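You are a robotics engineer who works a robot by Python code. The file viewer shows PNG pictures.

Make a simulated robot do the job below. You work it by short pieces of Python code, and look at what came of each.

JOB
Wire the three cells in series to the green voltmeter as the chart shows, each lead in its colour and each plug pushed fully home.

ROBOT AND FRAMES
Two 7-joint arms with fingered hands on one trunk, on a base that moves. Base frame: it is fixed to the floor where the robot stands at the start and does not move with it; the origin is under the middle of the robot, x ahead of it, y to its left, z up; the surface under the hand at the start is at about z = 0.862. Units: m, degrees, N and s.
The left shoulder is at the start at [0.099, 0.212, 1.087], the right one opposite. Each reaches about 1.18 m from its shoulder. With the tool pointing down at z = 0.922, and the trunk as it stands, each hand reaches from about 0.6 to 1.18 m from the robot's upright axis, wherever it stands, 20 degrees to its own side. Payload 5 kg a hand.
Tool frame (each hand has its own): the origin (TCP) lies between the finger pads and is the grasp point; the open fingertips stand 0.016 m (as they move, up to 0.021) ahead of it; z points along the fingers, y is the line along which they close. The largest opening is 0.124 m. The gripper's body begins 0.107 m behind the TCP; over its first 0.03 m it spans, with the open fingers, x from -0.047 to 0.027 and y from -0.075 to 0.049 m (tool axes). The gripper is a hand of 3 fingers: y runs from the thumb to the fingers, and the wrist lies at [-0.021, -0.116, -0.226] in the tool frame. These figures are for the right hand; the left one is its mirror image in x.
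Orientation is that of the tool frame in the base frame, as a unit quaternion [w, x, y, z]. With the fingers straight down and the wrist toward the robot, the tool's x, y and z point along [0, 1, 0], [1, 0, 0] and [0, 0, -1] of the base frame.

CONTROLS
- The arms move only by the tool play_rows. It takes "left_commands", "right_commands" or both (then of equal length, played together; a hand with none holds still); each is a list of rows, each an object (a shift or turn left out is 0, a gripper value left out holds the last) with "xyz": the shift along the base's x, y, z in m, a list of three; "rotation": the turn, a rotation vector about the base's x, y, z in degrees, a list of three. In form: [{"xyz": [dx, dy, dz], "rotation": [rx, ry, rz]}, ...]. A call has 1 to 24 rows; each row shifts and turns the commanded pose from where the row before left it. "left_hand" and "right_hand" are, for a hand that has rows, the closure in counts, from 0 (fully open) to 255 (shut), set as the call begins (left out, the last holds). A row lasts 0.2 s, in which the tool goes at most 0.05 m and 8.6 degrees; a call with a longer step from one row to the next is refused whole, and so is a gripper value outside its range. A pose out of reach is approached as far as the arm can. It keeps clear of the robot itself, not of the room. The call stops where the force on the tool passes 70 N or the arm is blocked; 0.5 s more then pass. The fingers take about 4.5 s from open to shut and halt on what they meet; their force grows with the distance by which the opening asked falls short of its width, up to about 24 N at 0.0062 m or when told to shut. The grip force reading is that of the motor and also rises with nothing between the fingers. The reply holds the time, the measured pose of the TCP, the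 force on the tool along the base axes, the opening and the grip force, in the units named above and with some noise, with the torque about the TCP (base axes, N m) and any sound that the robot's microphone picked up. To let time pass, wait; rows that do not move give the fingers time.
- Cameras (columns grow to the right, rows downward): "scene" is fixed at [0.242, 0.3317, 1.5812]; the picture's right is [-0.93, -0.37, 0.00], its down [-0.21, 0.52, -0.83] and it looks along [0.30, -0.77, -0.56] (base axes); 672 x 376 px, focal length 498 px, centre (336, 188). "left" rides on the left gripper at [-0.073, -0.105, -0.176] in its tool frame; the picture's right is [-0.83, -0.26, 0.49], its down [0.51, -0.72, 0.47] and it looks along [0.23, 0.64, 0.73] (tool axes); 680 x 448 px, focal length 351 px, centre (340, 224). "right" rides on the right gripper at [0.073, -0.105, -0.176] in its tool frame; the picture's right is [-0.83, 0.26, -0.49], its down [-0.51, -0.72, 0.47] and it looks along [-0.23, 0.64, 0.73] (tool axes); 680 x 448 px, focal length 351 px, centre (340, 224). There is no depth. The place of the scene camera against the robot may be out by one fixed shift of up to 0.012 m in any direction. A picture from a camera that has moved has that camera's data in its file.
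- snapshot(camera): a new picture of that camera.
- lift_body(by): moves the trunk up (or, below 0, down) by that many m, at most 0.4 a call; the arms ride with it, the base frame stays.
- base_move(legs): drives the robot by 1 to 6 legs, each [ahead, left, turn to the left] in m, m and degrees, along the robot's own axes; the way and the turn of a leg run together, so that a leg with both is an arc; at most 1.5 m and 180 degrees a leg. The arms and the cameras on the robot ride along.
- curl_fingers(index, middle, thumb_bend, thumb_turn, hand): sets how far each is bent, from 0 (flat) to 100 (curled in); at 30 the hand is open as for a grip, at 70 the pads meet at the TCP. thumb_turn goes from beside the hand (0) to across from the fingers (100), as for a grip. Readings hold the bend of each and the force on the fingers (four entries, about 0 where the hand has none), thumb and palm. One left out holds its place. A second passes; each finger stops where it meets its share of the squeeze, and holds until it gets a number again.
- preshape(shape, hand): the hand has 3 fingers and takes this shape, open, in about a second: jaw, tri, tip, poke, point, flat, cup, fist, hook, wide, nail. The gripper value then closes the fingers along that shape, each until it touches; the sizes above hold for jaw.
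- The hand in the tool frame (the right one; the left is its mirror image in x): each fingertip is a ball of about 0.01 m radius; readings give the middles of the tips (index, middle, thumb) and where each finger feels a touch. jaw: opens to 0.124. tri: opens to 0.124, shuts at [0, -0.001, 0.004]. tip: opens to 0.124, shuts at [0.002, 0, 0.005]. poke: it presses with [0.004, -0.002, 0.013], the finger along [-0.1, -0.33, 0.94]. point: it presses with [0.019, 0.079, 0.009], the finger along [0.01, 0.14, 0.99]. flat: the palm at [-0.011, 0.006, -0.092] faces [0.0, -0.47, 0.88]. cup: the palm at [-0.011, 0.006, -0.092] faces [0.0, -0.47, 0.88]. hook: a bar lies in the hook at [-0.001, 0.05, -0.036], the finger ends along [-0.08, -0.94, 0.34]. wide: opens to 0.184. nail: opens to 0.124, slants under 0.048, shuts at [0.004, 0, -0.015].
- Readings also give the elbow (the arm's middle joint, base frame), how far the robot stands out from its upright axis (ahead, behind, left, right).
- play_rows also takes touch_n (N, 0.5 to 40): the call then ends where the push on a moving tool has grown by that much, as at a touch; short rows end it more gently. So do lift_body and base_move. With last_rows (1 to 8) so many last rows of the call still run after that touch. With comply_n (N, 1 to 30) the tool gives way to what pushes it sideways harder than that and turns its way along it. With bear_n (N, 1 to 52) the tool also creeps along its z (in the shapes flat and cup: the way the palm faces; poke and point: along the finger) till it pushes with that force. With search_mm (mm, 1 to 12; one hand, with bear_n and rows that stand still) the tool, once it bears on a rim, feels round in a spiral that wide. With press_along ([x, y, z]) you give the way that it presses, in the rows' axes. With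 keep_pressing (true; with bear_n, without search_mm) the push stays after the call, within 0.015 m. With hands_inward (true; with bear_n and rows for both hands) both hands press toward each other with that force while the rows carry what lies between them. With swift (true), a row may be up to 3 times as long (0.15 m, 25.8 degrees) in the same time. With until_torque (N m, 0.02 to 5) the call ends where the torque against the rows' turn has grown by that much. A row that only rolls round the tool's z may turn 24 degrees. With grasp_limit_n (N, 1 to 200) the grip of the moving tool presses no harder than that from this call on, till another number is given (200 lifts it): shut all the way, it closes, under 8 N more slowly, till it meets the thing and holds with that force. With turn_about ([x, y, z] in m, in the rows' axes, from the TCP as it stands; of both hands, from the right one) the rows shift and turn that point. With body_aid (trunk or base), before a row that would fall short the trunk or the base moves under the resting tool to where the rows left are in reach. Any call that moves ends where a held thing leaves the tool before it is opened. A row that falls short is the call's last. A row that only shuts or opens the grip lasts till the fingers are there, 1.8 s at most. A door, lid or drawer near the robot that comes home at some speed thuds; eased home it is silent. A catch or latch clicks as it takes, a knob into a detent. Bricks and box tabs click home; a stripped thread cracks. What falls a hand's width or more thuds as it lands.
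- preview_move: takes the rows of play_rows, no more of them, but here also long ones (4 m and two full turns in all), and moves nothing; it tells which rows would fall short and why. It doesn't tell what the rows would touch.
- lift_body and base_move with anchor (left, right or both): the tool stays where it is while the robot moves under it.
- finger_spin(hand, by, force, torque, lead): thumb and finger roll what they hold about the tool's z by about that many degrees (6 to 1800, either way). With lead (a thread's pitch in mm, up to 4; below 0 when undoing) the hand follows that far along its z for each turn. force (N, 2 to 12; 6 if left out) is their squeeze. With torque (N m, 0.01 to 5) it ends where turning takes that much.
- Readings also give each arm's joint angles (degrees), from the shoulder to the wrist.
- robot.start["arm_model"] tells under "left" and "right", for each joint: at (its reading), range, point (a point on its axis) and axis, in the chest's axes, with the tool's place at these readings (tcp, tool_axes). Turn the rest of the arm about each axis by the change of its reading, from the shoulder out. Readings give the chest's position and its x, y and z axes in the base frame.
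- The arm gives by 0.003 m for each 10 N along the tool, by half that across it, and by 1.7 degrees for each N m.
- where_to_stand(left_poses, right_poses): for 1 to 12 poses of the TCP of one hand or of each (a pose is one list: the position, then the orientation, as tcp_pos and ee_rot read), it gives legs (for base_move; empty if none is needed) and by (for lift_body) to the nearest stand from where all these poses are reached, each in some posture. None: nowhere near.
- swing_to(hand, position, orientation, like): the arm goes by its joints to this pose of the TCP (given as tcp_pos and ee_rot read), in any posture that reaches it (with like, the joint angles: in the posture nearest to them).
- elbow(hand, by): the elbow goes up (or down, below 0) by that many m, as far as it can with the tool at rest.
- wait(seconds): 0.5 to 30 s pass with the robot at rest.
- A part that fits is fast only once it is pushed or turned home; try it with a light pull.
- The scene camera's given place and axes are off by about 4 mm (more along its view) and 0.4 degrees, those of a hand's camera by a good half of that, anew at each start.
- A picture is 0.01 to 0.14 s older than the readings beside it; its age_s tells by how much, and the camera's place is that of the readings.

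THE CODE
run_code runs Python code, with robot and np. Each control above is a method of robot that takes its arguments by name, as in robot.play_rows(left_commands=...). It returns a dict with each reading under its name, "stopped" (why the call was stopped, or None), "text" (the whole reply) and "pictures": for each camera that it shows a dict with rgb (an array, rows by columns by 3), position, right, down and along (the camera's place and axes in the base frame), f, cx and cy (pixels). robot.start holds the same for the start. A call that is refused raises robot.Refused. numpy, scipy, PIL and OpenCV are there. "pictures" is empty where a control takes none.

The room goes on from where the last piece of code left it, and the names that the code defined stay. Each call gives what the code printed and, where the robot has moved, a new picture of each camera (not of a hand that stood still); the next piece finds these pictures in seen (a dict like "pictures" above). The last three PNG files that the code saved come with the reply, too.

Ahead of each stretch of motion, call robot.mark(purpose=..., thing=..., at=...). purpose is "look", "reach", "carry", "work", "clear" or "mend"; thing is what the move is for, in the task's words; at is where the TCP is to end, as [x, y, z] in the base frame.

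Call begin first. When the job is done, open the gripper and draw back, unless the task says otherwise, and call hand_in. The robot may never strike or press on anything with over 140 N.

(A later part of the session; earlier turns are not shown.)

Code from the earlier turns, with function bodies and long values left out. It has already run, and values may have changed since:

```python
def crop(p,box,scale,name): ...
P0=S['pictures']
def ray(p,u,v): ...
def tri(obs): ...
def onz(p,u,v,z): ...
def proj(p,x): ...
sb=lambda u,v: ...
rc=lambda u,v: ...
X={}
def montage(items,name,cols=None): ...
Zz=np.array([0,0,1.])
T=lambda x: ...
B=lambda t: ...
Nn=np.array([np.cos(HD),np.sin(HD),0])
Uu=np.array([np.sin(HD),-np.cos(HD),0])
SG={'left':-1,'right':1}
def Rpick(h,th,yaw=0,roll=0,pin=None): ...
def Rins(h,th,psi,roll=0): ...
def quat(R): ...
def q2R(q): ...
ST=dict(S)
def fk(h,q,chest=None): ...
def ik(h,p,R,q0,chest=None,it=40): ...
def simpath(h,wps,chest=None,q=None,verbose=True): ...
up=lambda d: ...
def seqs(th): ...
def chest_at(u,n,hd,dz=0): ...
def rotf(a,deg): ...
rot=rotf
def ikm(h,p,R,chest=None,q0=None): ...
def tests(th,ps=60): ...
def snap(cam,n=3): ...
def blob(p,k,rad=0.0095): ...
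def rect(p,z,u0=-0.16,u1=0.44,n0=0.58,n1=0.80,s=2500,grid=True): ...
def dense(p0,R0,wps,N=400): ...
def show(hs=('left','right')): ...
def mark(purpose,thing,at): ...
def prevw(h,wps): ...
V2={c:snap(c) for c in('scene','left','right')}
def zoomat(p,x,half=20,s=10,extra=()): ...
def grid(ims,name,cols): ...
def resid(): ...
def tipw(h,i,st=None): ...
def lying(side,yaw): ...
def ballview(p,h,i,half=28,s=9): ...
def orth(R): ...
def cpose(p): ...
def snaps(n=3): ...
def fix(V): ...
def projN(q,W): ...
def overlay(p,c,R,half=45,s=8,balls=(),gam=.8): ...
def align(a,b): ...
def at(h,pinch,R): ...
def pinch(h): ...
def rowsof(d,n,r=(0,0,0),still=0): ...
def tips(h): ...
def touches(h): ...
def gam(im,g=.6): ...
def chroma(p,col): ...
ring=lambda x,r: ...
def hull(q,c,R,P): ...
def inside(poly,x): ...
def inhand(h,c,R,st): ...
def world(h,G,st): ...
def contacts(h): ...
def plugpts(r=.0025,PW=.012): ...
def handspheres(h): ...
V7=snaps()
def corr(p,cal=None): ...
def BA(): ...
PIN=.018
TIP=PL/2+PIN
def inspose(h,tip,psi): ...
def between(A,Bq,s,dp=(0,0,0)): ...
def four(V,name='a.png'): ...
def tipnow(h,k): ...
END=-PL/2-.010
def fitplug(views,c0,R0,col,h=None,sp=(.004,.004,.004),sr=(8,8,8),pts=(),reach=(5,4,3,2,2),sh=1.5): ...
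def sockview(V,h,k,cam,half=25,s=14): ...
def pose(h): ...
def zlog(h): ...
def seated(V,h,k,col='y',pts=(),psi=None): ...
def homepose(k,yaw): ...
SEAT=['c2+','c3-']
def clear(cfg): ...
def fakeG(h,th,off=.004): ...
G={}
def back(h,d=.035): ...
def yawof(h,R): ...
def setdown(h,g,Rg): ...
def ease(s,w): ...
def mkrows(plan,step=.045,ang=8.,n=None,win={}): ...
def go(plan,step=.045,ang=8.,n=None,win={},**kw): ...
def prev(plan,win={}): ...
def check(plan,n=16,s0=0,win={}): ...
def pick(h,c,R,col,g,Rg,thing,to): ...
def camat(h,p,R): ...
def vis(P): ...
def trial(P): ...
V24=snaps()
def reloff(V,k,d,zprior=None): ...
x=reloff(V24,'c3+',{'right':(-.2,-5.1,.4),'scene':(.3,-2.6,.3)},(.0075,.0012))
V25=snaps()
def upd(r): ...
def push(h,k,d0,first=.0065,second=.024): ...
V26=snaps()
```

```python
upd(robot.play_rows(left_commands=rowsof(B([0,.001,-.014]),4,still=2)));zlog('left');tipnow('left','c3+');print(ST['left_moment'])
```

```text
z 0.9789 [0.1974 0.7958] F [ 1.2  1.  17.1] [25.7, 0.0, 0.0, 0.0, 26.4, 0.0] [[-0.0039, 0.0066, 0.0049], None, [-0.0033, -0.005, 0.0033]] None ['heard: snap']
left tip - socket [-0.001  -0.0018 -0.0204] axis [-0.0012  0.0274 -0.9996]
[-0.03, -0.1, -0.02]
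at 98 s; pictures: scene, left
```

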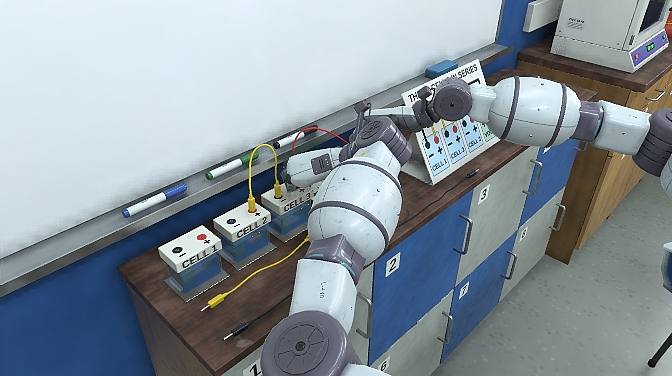

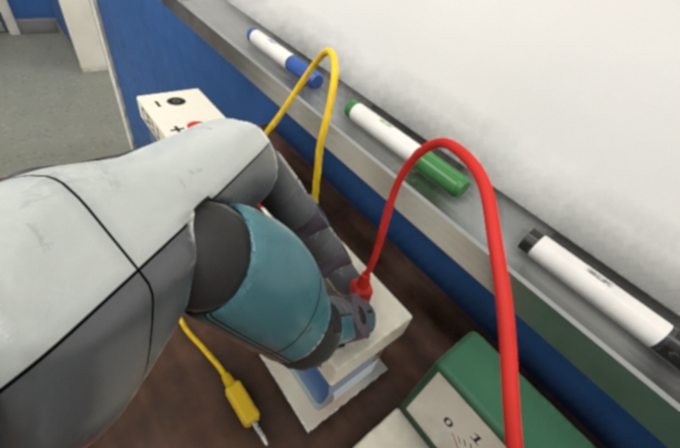

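```python
def pull(h):
    F=ST[h+'_mean force'][2];upd(robot.play_rows(**{h+'_commands':rowsof(up(.0008*(F+2.3)),3,still=2)}));zlog(h)
def release(h,thing,cnt=206):
    mark('clear',thing,back(h)[0]);upd(robot.play_rows(**{h+'_commands':rowsof([0,0,0],1,still=1),h+'_hand':cnt}));show([h]);G[h]=None
pull('left');release('left','red plug in cell 3 plus',208)
SEAT.append('c3+')
eR=inspose('right',X['m+']+up(.006),58)
for p_,th,ps in(((.12,.70,1.0),60,20),((.08,.70,.99),70,15),((.10,.70,.96),50,5),((.04,.70,.97),70,5)):
    print(p_);trial({'left':at('left',B(p_),Rins('left',th,ps)),'right':eR})
```

```text
z 0.9856 [0.1973 0.7989] F [ 1.4  2.4 -0.2] [26.3, 0.0, 0.0, 0.0, 24.2, 0.1] [[-0.004, 0.0063, 0.0042], None, [0.0019, -0.005, 0.0039]] None []
t 101.3 stopped: None
left tcp [0.1982 0.7981 0.9861] F [-0.2 -0.3 -0.2] w 0.025 gf 0.1 [0.1, 0.0, 0.0, 0.1, 0.0, 0.1] 
  tips [[-0.0021, 0.0222, 0.0046], [0.012, -0.0036, -0.0622], [0.0011, -0.0228, 0.0022]] q [119.6, 0.2, -73.5, 73.2, 23.8, -100.1, 134.7] elbow [-0.13  0.39  1.04]
['left_mean force: [0.43, -0.41, 0.18]', 'right_mean force: [0.12, -0.08, -0.12]', 'right_touch: [[0.0015, 0.0065, 0.0045], -, [0.0006, -0.0062, 0.0033]]', "left joints allow a turn about the tool's z of: [360.0, -70.0]"]
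(0.12, 0.7, 1.0)
[(0.011, 'r.idx', 'dial'), (0.031, 'r.th', 'meter'), (0.038, 'r.th', 'lid3')] [(0.103, 'l.th', 'r.cam')]
   right [([533.0, 292.0], np.float64(0.39), -0.006), ([560.0, 255.0], np.float64(0.35), 0.019)]
(0.08, 0.7, 0.99)
[(0.011, 'r.idx', 'dial'), (0.031, 'r.th', 'meter'), (0.038, 'r.th', 'lid3')] [(0.106, 'l.cam', 'r.cam')]
   right [([602.0, 246.0], np.float64(0.38), -0.005), ([632.0, 201.0], np.float64(0.34), 0.019)]
(0.1, 0.7, 0.96)
[(0.011, 'r.idx', 'dial'), (0.031, 'r.th', 'meter'), (0.037, 'l.mid', 'lid2')] [(0.156, 'l.idx', 'r.th')]
   right [([503.0, 251.0], np.float64(0.4), 0.003), ([534.0, 210.0], np.float64(0.36), 0.018)]
(0.04, 0.7, 0.97)
[(0.011, 'r.idx', 'dial'), (0.031, 'r.th', 'meter'), (0.038, 'r.th', 'lid3')] [(0.15, 'l.cam', 'r.cam')]
   right [([617.0, 194.0], np.float64(0.4), 0.001), ([648.0, 142.0], np.float64(0.37), 0.019)]
at 101 s; pictures: scene, left
```

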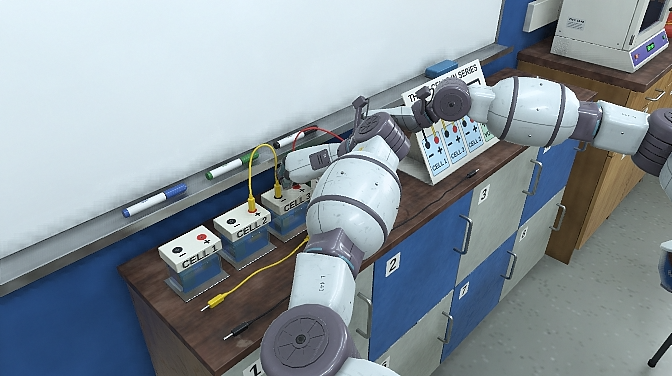

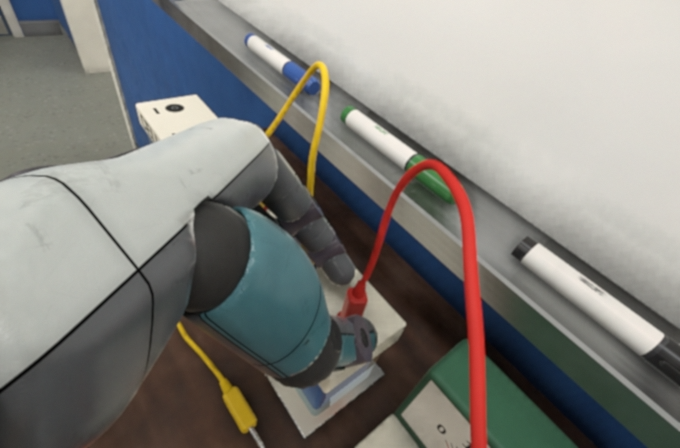

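```python
V27=snaps()
grid([overlay(V27['left'],*homepose('c3+',68),40,9),overlay(V27['right'],*homepose('c3+',68),40,9),overlay(V26['right'],*homepose('c3+',68),40,9),overlay(V27['scene'],*homepose('c3+',68),40,9)],'a.png',2)
```

```text
at 101 s; pictures: a.png
```

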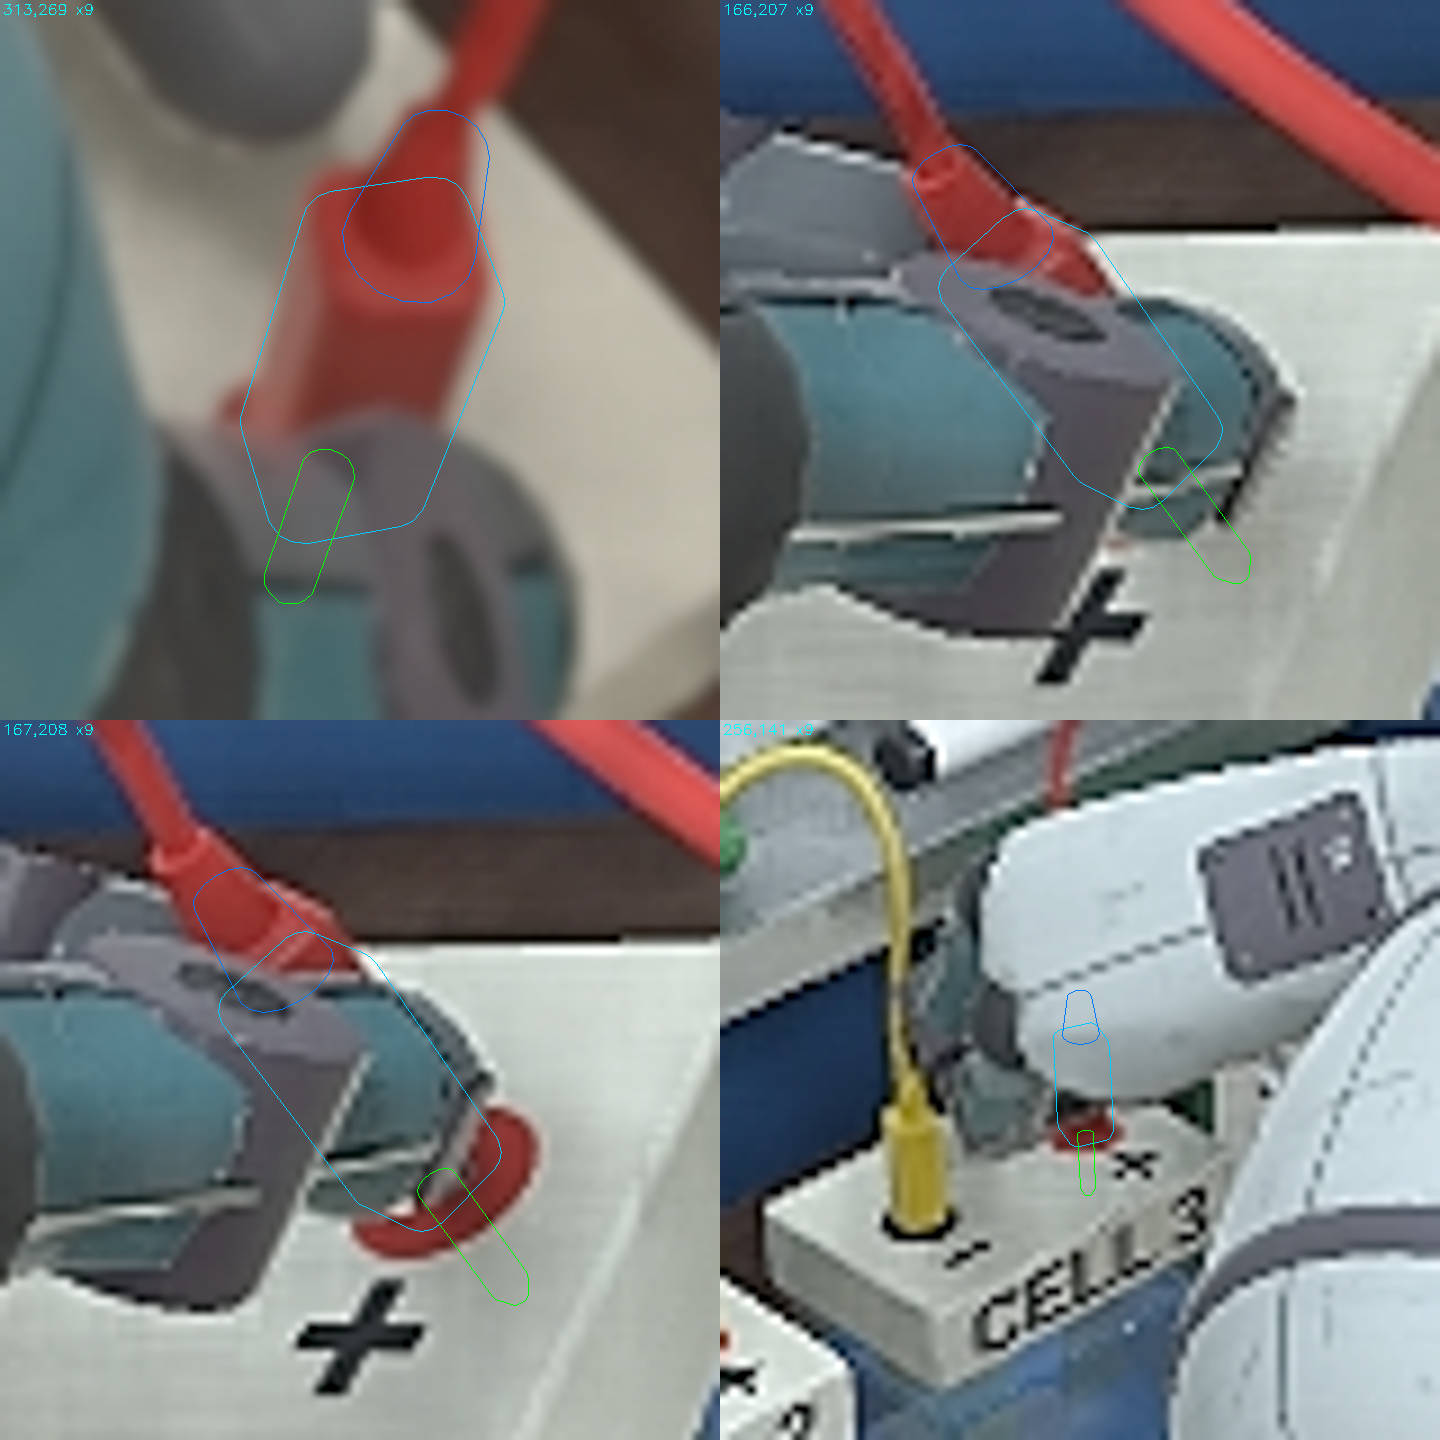

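```python
eR=inspose('right',X['m+']+up(.005),55);eL=at('left',B([.07,.695,.945]),Rins('left',58,5))
bL=back('left',.04)
plan={'left':[bL,between(bL,eL,.5,(0,-.03,.025)),eL],'right':[inspose('right',X['m+']+B([.008,-.02,.025]),48),eR]}
win={'left':(0,.9),'right':(.3,1)}
d0,d1=check(plan,14,.08,win)
if prev(plan,win) and d0>0.002 and d1>.03:
    mark('carry','red plug to the meter plus socket',eR[0])
    go(plan,step=.03,win=win)
    V28=snaps();tipnow('right','m+')
    grid([sockview(V28,'right','m+','left',25,14),sockview(V28,'right','m+','scene',20,18),overlay(V28['right'],*world('right',G['right'],V28['right']['st']),40,9),overlay(V28['left'],*world('right',G['right'],V28['right']['st']),40,9)],'a.png',2)
```

```text
ik err 0.000 {'left': [113, 33, -68, 99, 56, -66, 80], 'right': [126, 54, -91, 104, 37, -71, 135]} max span 0.244
[(0.004, 'r.pin', 'pin-meter', 1.0), (0.01, 'r.idx', 'dial', 1.0), (0.012, 'l.idx', 'c3-cord', 0.08), (0.015, 'l.idx', 'c3+plug', 0.08), (0.016, 'l.idx', 'c3+cord', 0.08), (0.019, 'l.idx', 'c3-plug', 0.08), (0.025, 'r.wrist', 'chart', 0.08)] (0.085, 'l.wrist', 'r.cam', 0.08)
every row is in reach
t 104.4 stopped: None
left tcp [0.0651 0.6949 0.9488] F [-0.4  0.4 -0.5] w 0.0256 gf 0.0 [0.0, 0.0, 0.0, 0.0, 0.0, 0.0] 
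  tips [[-0.0017, 0.0208, 0.0052], [0.0133, -0.0042, -0.0573], [0.0, -0.0218, 0.0029]] q [112.3, 32.9, -66.9, 99.5, 55.8, -66.4, 79.1] elbow [-0.39  0.3   1.  ]
right tcp [0.2912 0.7863 0.9347] F [-0.1  0.6  0.2] w 0.0046 gf 11.1 [15.9, 0.1, 0.1, 0.1, 16.0, 0.0] 
  tips [[0.0125, 0.0111, 0.0058], [-0.0122, -0.0023, -0.0714], [-0.0015, -0.0121, 0.0029]] q [128.0, 53.8, -93.7, 103.6, 37.1, -70.8, 136.5] elbow [0.63 0.3  1.1 ]
['right_touch: [[0.0095, 0.0067, 0.0046], -, [0.0034, -0.0065, 0.0044]]', "left joints allow a turn about the tool's z of: [210.0, -120.0]", "right joints allow a turn about the tool's z of: [70.0, -360.0]"]
left 13 rows; off [-0.0007 -0.0002  0.0006] [ 0.1  0.2 -0.1]
right 13 rows; off [-0.0014  0.0005 -0.0007] [-0.2 -0.  -0.2]
right tip - socket [-0.0013  0.0003  0.0044] axis [ 0.0007 -0.0034 -1.    ]
at 105 s; pictures: scene, right, left, a.png
```

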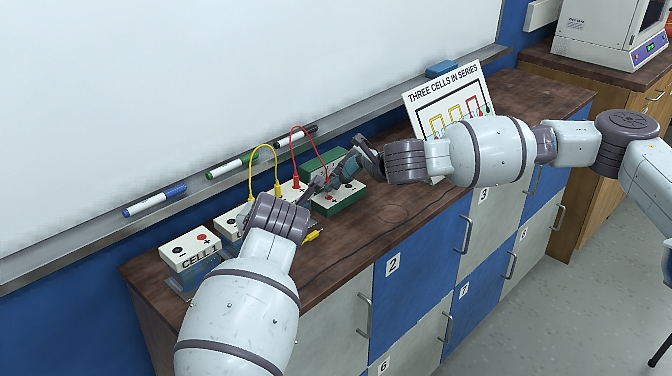

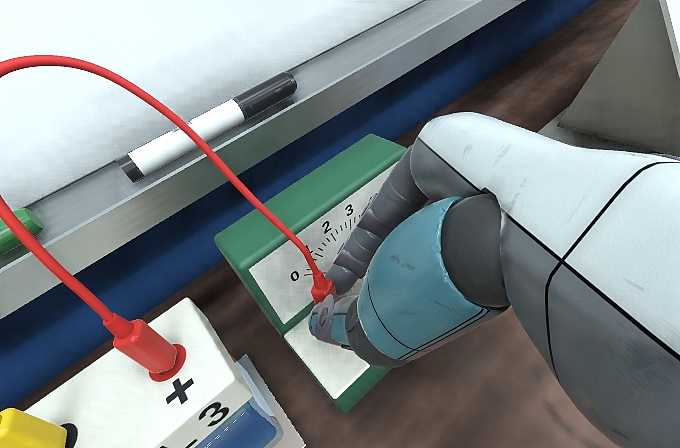

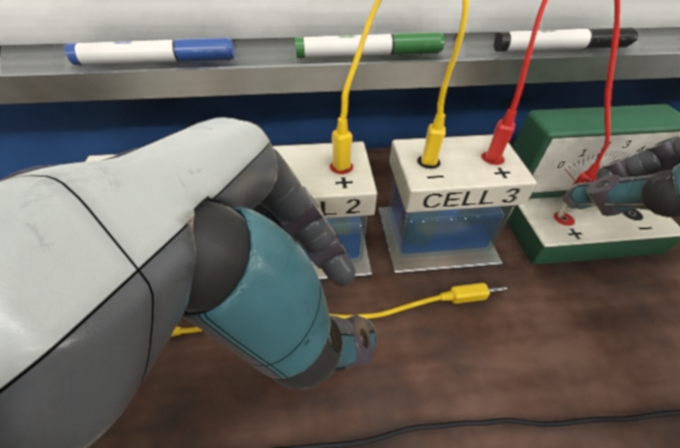

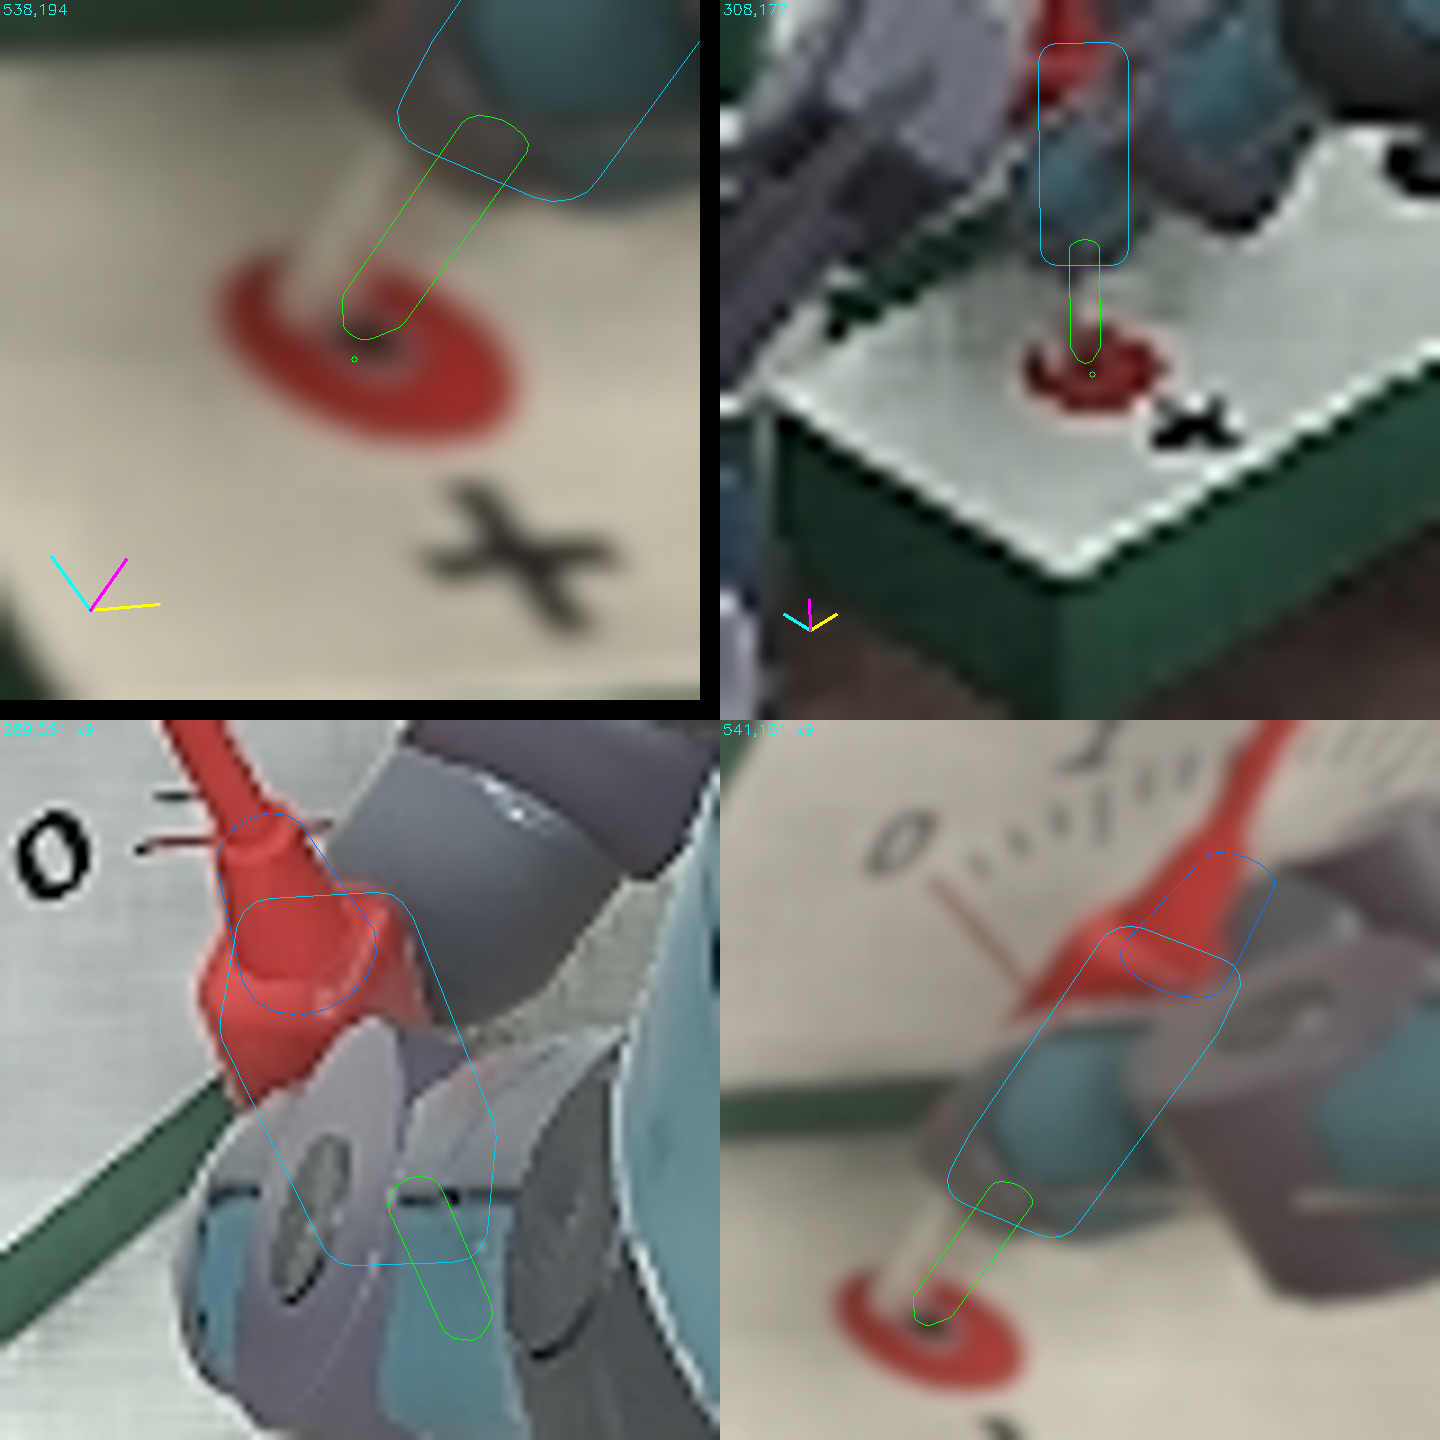

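```python
x=reloff(V28,'m+',{'left':(-5,-1.5,.5),'scene':(-1.8,-.8,.4)},(.0055,.001))
V28['left']['occ']=[[(560,186),(578,184),(600,182),(600,215),(560,215)]]
V28['right']['occ']=[[(315,305),(328,293),(340,293),(345,330),(305,330)]]
c0,R0=G['right']
G['right']=fitplug([V28['left'],V28['right']],c0+[.002,0,0],R0@rot(np.array([1.,0,0]),-25),'r','right',sp=(.002,.002,.002),sr=(12,5,5),pts=[(V28['left'],TIP,538+297/14,194+322/14),(V28['right'],END,289+262/9,261+(835-720)/9)]);contacts('right');tipnow('right','m+')
grid([overlay(V28[c],*world('right',G['right'],V28['right']['st']),40,9) for c in SG],'a.png',2)
```

```text
offset [-0.0088 -0.002   0.0056] [ 0.5 -0.7 -0.5  1.9  0.1]
fit: edges [22, 26] med 0.39 d [ 0.0009 -0.0003 -0.0005] [-18.    4.5  -3.4] sd [0.0012 0.0012 0.0007] [4.5 0.9 1.3] shift [-0.5 -0.5  0.5  0.4] pts [ 0.2  0.  -0.3  0. ]
 contact in plug frame [-0.0098  0.0021  0.0037]
 contact in plug frame [-0.0044 -0.0092 -0.0038]
 axis in tool [-0.6797 -0.1047  0.726 ] centre [0.0035 0.0015 0.0118]
right tip - socket [-0.0055 -0.0001  0.0051] axis [-0.0863 -0.0463 -0.9952]
at 105 s; pictures: a.png
```

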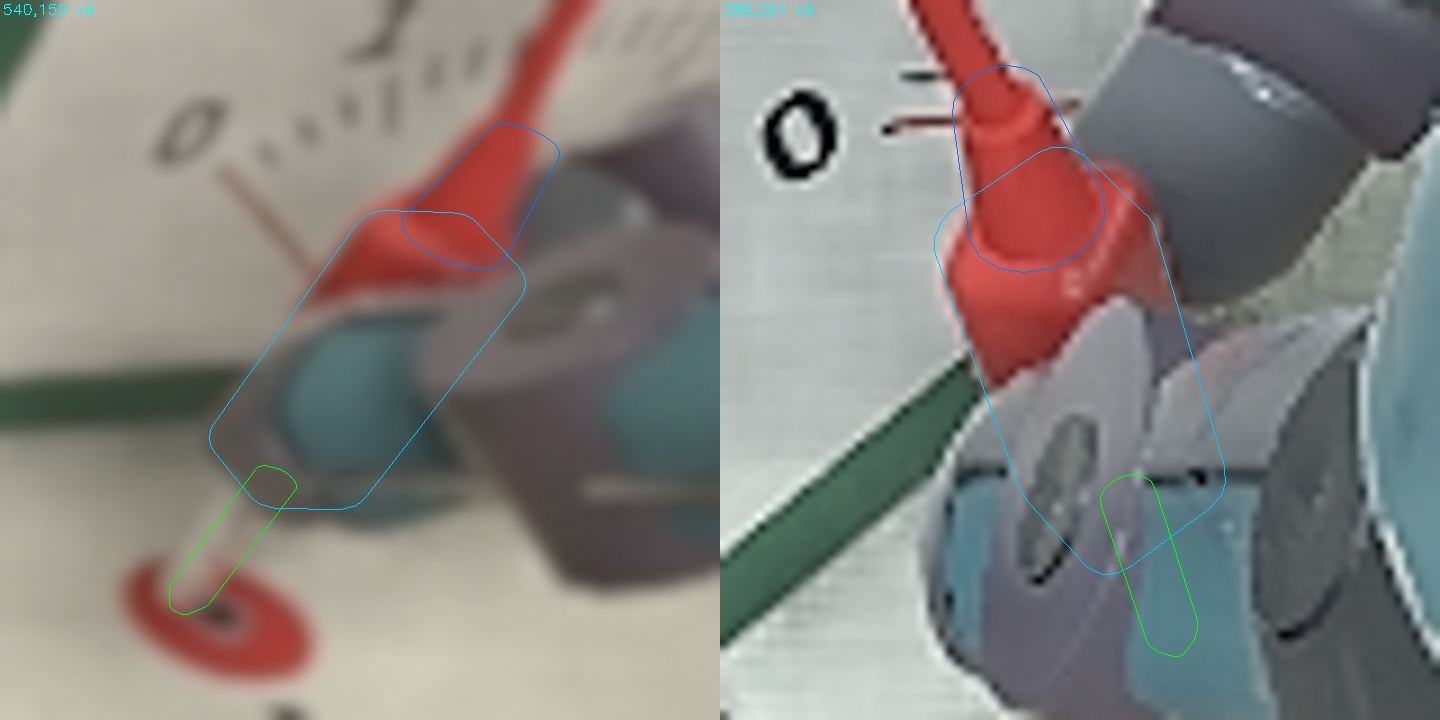

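```python
upd(robot.wait(seconds=.6));show(['right'])
V29=snaps();tipnow('right','m+')
grid([sockview(V29,'right','m+','left',25,14),overlay(V29['right'],*world('right',G['right'],V29['right']['st']),40,9)],'a.png',2)
```

```text
t 105.6 stopped: None
right tcp [0.2911 0.7859 0.9346] F [-1.   0.5  0.8] w 0.0036 gf 11.2 [11.0, 0.0, 0.0, 0.0, 11.0, 0.0] 
  tips [[0.0028, 0.0127, 0.0061], [-0.0124, -0.0007, -0.0725], [0.0025, -0.0143, 0.0042]] q [128.0, 53.7, -93.7, 103.6, 37.1, -70.8, 136.4] elbow [0.63 0.3  1.1 ]
['left_mean force: [0.14, 0.12, -0.01]', 'right_mean force: [-0.23, -0.16, -0.27]', 'right_touch: [[0.0024, 0.0058, 0.006], -, [0.0026, -0.0053, 0.0048]]']
right tip - socket [-0.0057 -0.0001  0.0048] axis [-0.0859 -0.0464 -0.9952]
at 106 s; pictures: scene, a.png
```

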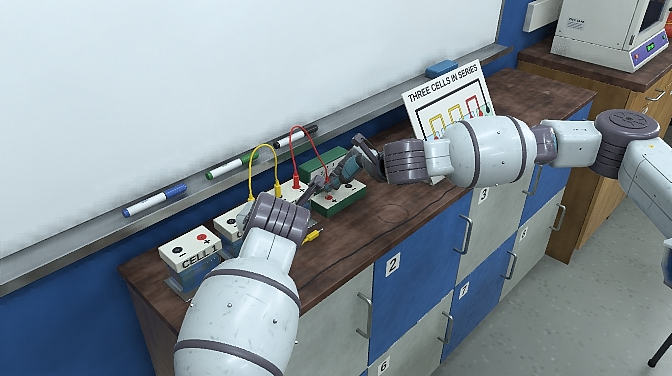

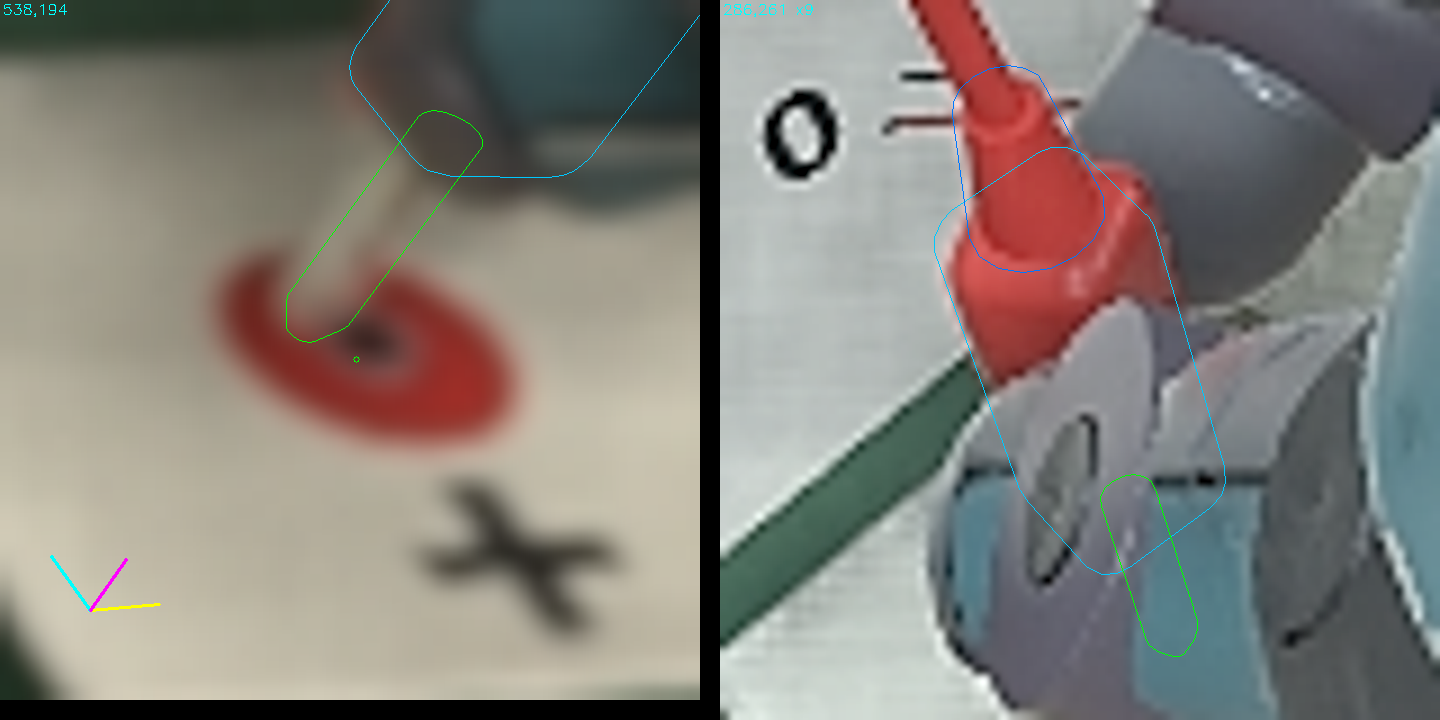

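```python
V29['left']['occ']=V28['left']['occ'];V29['right']['occ']=V28['right']['occ']
G['right']=fitplug([V29['left'],V29['right']],c0+[.001,0,0],R0@rot(np.array([1.,0,0]),12),'r','right',sp=(.0015,.0015,.002),sr=(5,5,5),pts=[(V29['left'],TIP,538+298/14,194+322/14),(V29['right'],END,286+(1008-720)/9,261+107/9)]);contacts('right');tipnow('right','m+')
grid([overlay(V29[c],*world('right',G['right'],V29['right']['st']),40,9) for c in SG]+[overlay(V29[c],*homepose('c3+',55),60,6) for c in SG],'a.png',2)
```

```text
fit: edges [21, 27] med 0.24 d [ 0.0006  0.0002 -0.0011] [-3.5  0.3 -5.3] sd [0.0011 0.001  0.0008] [3.3 0.7 1.5] shift [-0.7 -0.7  0.4  0.3] pts [-0.1 -0.1 -0.3  0.2]
 contact in plug frame [-0.0042  0.0029  0.005 ]
 contact in plug frame [-0.0041 -0.0082  0.0053]
 axis in tool [-0.6864 -0.1009  0.7202] centre [0.0033 0.0023 0.0122]
right tip - socket [-0.0048  0.0003  0.0044] axis [-0.0777 -0.0515 -0.9956]
at 106 s; pictures: a.png
```

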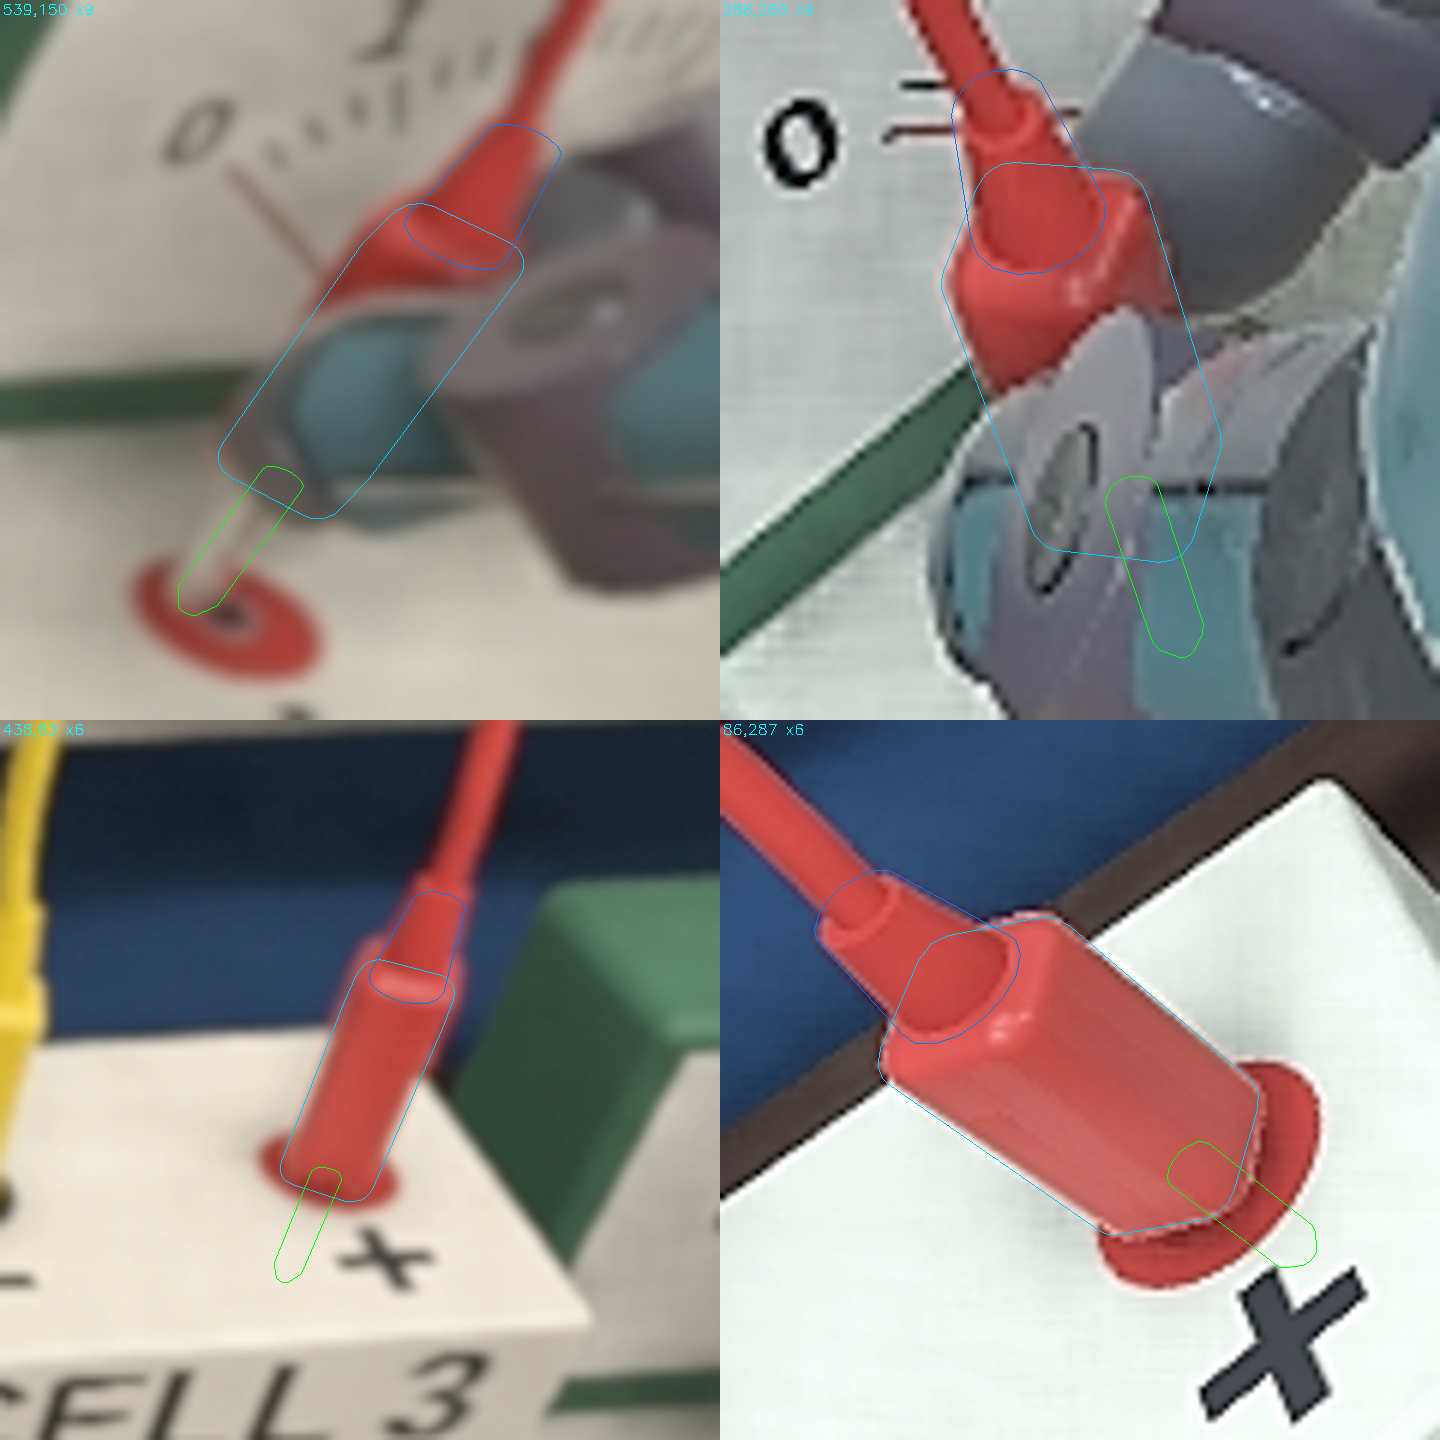

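```python
go({'right':[inspose('right',X['m+']+B([.001,0,.0015]),55)]},step=.004,ang=2.5)
V30=snaps();tipnow('right','m+')
grid([sockview(V30,'right','m+','left',25,14),sockview(V30,'right','m+','scene',20,18)],'a.png',2)
```

```text
t 106.6 stopped: None
right tcp [0.295  0.7828 0.9313] F [ 0.4  0.7 -0.1] w 0.0043 gf 10.8 [11.0, 0.0, 0.1, 0.1, 11.0, 0.0] 
  tips [[0.0028, 0.0127, 0.0061], [-0.0124, -0.0007, -0.0725], [0.0019, -0.0137, 0.0033]] q [127.4, 53.8, -94.8, 105.3, 30.9, -72.4, 137.4] elbow [0.63 0.3  1.1 ]
['right_touch: [[0.0041, 0.0055, 0.0053], -, [0.0007, -0.0058, 0.0038]]', "right joints allow a turn about the tool's z of: [70.0, -360.0]"]
right 3 rows; off [ 0.0018 -0.0003  0.0004] [ 0.4  0.3 -0. ]
right tip - socket [ 0.0026 -0.      0.002 ] axis [-0.0044  0.0075 -1.    ]
at 107 s; pictures: scene, right, a.png
```

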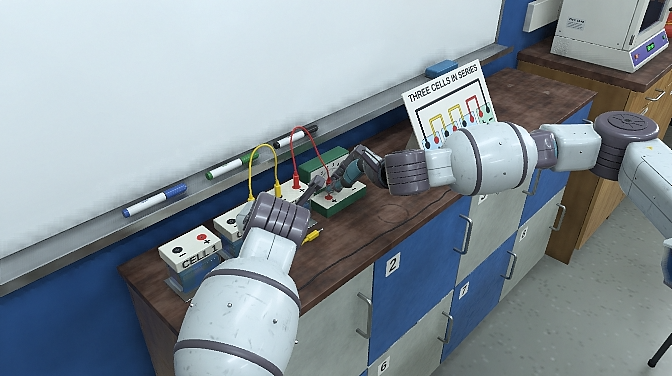

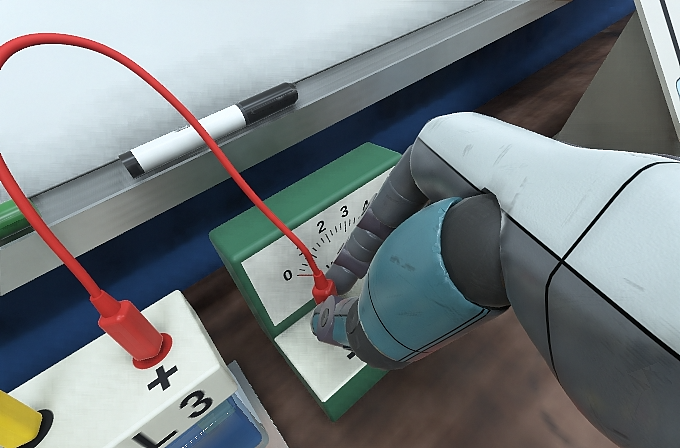

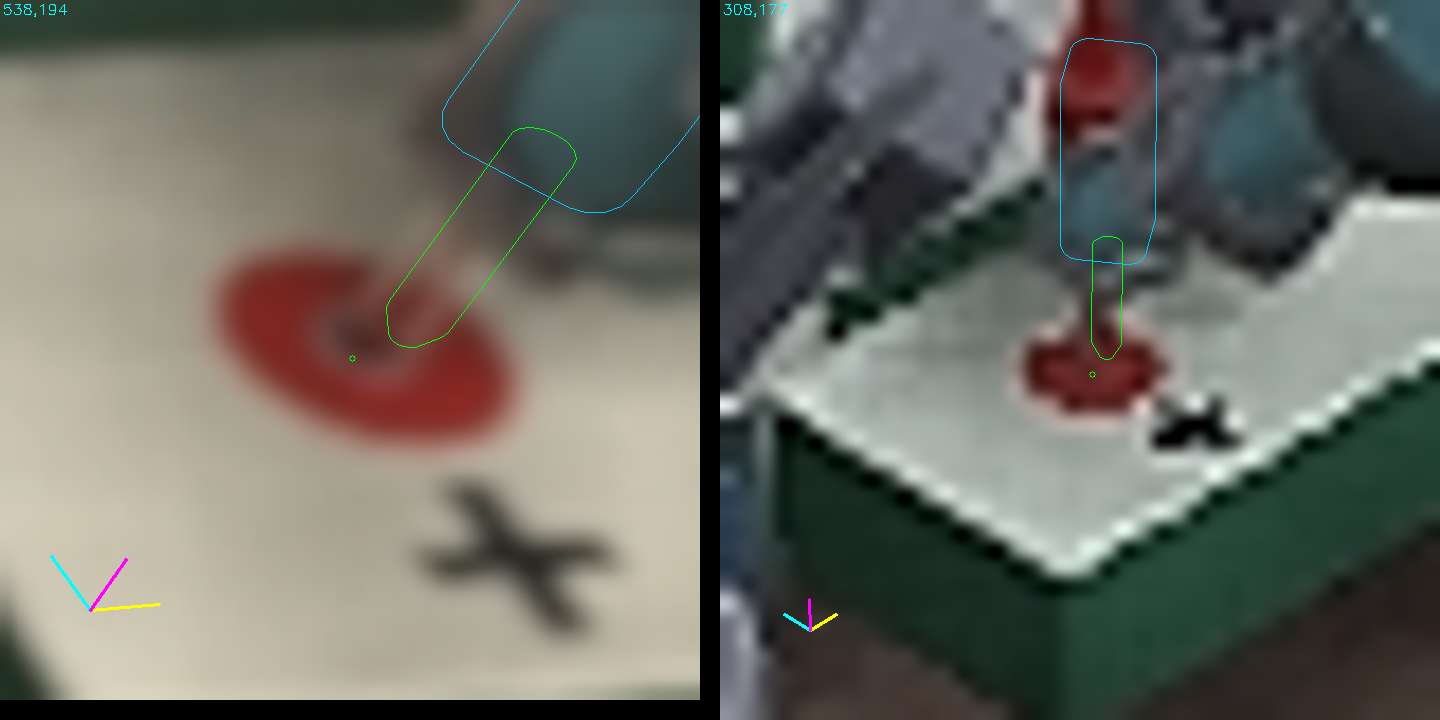

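```python
def push(h,k,d0,first=.0065,second=.024):
    upd(robot.play_rows(**{h+'_commands':rowsof(B([d0[0],d0[1],-.0005]),1)+rowsof(up(-first+.0005),2,still=2)}));zlog(h);tipnow(h,k)
    if ST[h+'_mean force'][2]<3.2:
        upd(robot.play_rows(**{h+'_commands':rowsof(up(-second),8,still=2)}));zlog(h);tipnow(h,k)
mark('work','red plug into the meter plus socket',inspose('right',X['m+']-up(PIN),55)[0])
push('right','m+',(-.0002,.0002))
V31=snaps()
grid([sockview(V31,'right','m+','left',60,6),overlay(V31['right'],*homepose('m+',-45),40,9)],'a.png',2)
```

```text
z 0.9259 [0.2933 0.782 ] F [-0.3 -0.2  1.9] [15.0, 0.0, 0.0, 0.0, 15.7, 0.0] [[0.0026, 0.0057, 0.0053], None, [0.0013, -0.0052, 0.0038]] None []
right tip - socket [ 0.0013 -0.0009 -0.0046] axis [-0.0004 -0.0016 -1.    ]
 z 0.9122 [0.2936 0.7817] F [ 0.3  2.2 16.8] [27.9, 0.1, 0.1, 0.0, 25.9, 0.0] [[0.0031, 0.0068, 0.0053], None, [0.0023, -0.0051, 0.0037]] None ['heard: snap']
right tip - socket [ 0.0014 -0.0006 -0.0173] axis [-0.0044  0.0146 -0.9999]
at 111 s; pictures: scene, right, a.png
```

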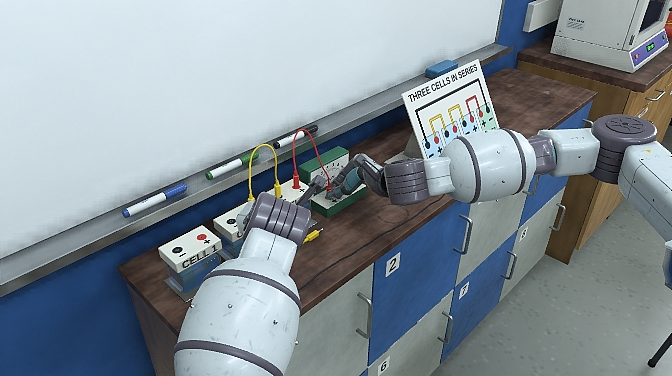

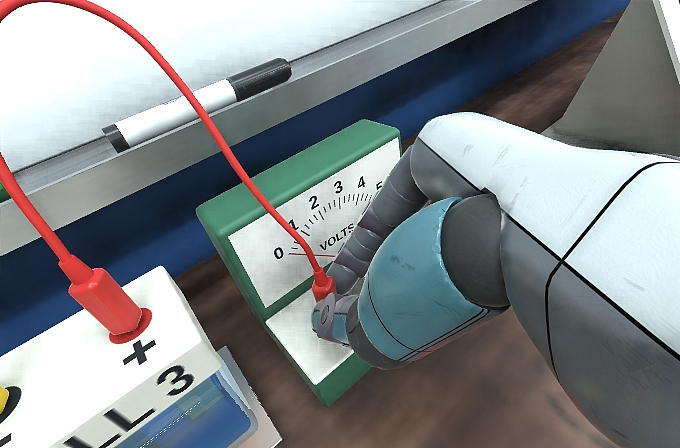

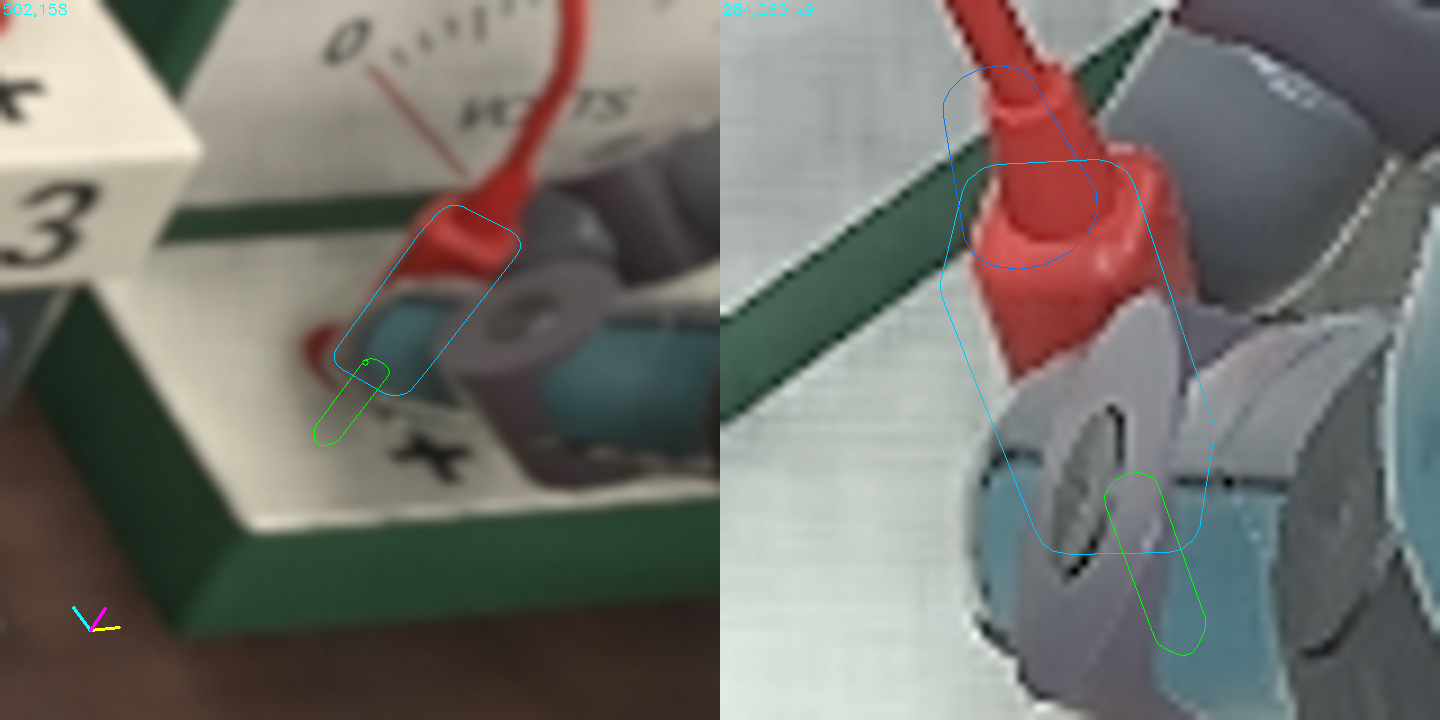

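```python
pull('right');release('right','red plug in the meter',208);SEAT.append('m+')
V32=snaps()
grid([overlay(V32[c],*homepose('m+',-55),40,9) for c in SG],'a.png',2)
ya,Rya=fitplug([V7['left'],V2['left'],P0['right'],P0['scene']],B([-.087,.7225,.868]),lying('left',1),'y',sp=(.004,.004,.0005),sr=(2,.5,5));print(T(ya),T(Rya[:,0]))
g=ya-Rya[:,0]*.005-Nn*.0045;g[2]=.8727;Rg=Rpick('left',48,yawof('left',Rya)-4,-.5)
eL=at('left',g+B([0,-.008,.028]),Rg);eR=at('right',B([.30,.67,1.0]),Rpick('right',-8,-10))
bR=back('right',.04)
plan={'left':[between(pose('left'),eL,.5,(-.01,-.01,.012)),eL],'right':[bR,eR]}
d0,d1=check(plan,14,.08);prev(plan)
trial({'left':at('left',g,Rg),'right':eR})
```

```text
z 0.9142 [0.2929 0.783 ] F [-0.5 -0.  -3.7] [22.3, 0.0, 0.1, 0.0, 23.5, 0.0] [[0.0027, 0.0076, 0.0057], None, [-0.0003, -0.0056, 0.0037]] None []
t 113.9 stopped: None
right tcp [0.293  0.7835 0.9156] F [0.3 0.1 0.6] w 0.0227 gf 0.1 [0.0, 0.0, 0.0, 0.0, 0.1, 0.1] 
  tips [[0.0018, 0.021, 0.0055], [-0.0117, -0.0039, -0.0584], [-0.0004, -0.0235, 0.0043]] q [127.6, 53.5, -96.5, 105.0, 30.3, -71.9, 138.5] elbow [0.63 0.3  1.09]
['left_mean force: [0.21, 0.03, -0.11]', 'right_mean force: [-0.34, 0.06, -1.12]', "right joints allow a turn about the tool's z of: [70.0, -360.0]"]
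fit: edges [75, 59, 33, 23] med 0.2 d [-0.0012 -0.0011  0.0002] [-0.1 -0.   1.8] sd [0.0008 0.0008 0.0005] [1.8 0.5 0.6] shift [-0.2 -0.5 -0.8  0.1 -0.   0.1  0.  -0.3] pts []
[-0.0858  0.7236  0.8682] [-0.9988 -0.0483  0.0004]
ik err 0.000 {'left': [132, 21, -101, 90, 37, -99, 47], 'right': [140, 58, -91, 108, 66, -77, 73]} max span 0.395
[(0.005, 'l.mid', 'lid1', 1.0), (0.011, 'r.idx', 'm+plug', 0.08), (0.013, 'l.idx', 'jar1', 1.0), (0.015, 'l.idx', 'lid2', 1.0), (0.015, 'r.idx', 'm+cord', 0.08), (0.023, 'l.idx', 'jar2', 1.0), (0.023, 'r.th', 'meter', 0.08)] (0.122, 'l.wrist', 'r.cam', 0.93)
every row is in reach
[(0.001, 'l.mid', 'jar1'), (0.001, 'l.mid', 'lid1'), (0.01, 'l.idx', 'lid2')] [(0.142, 'l.wrist', 'r.cam')]
at 114 s; pictures: scene, right, a.png
```

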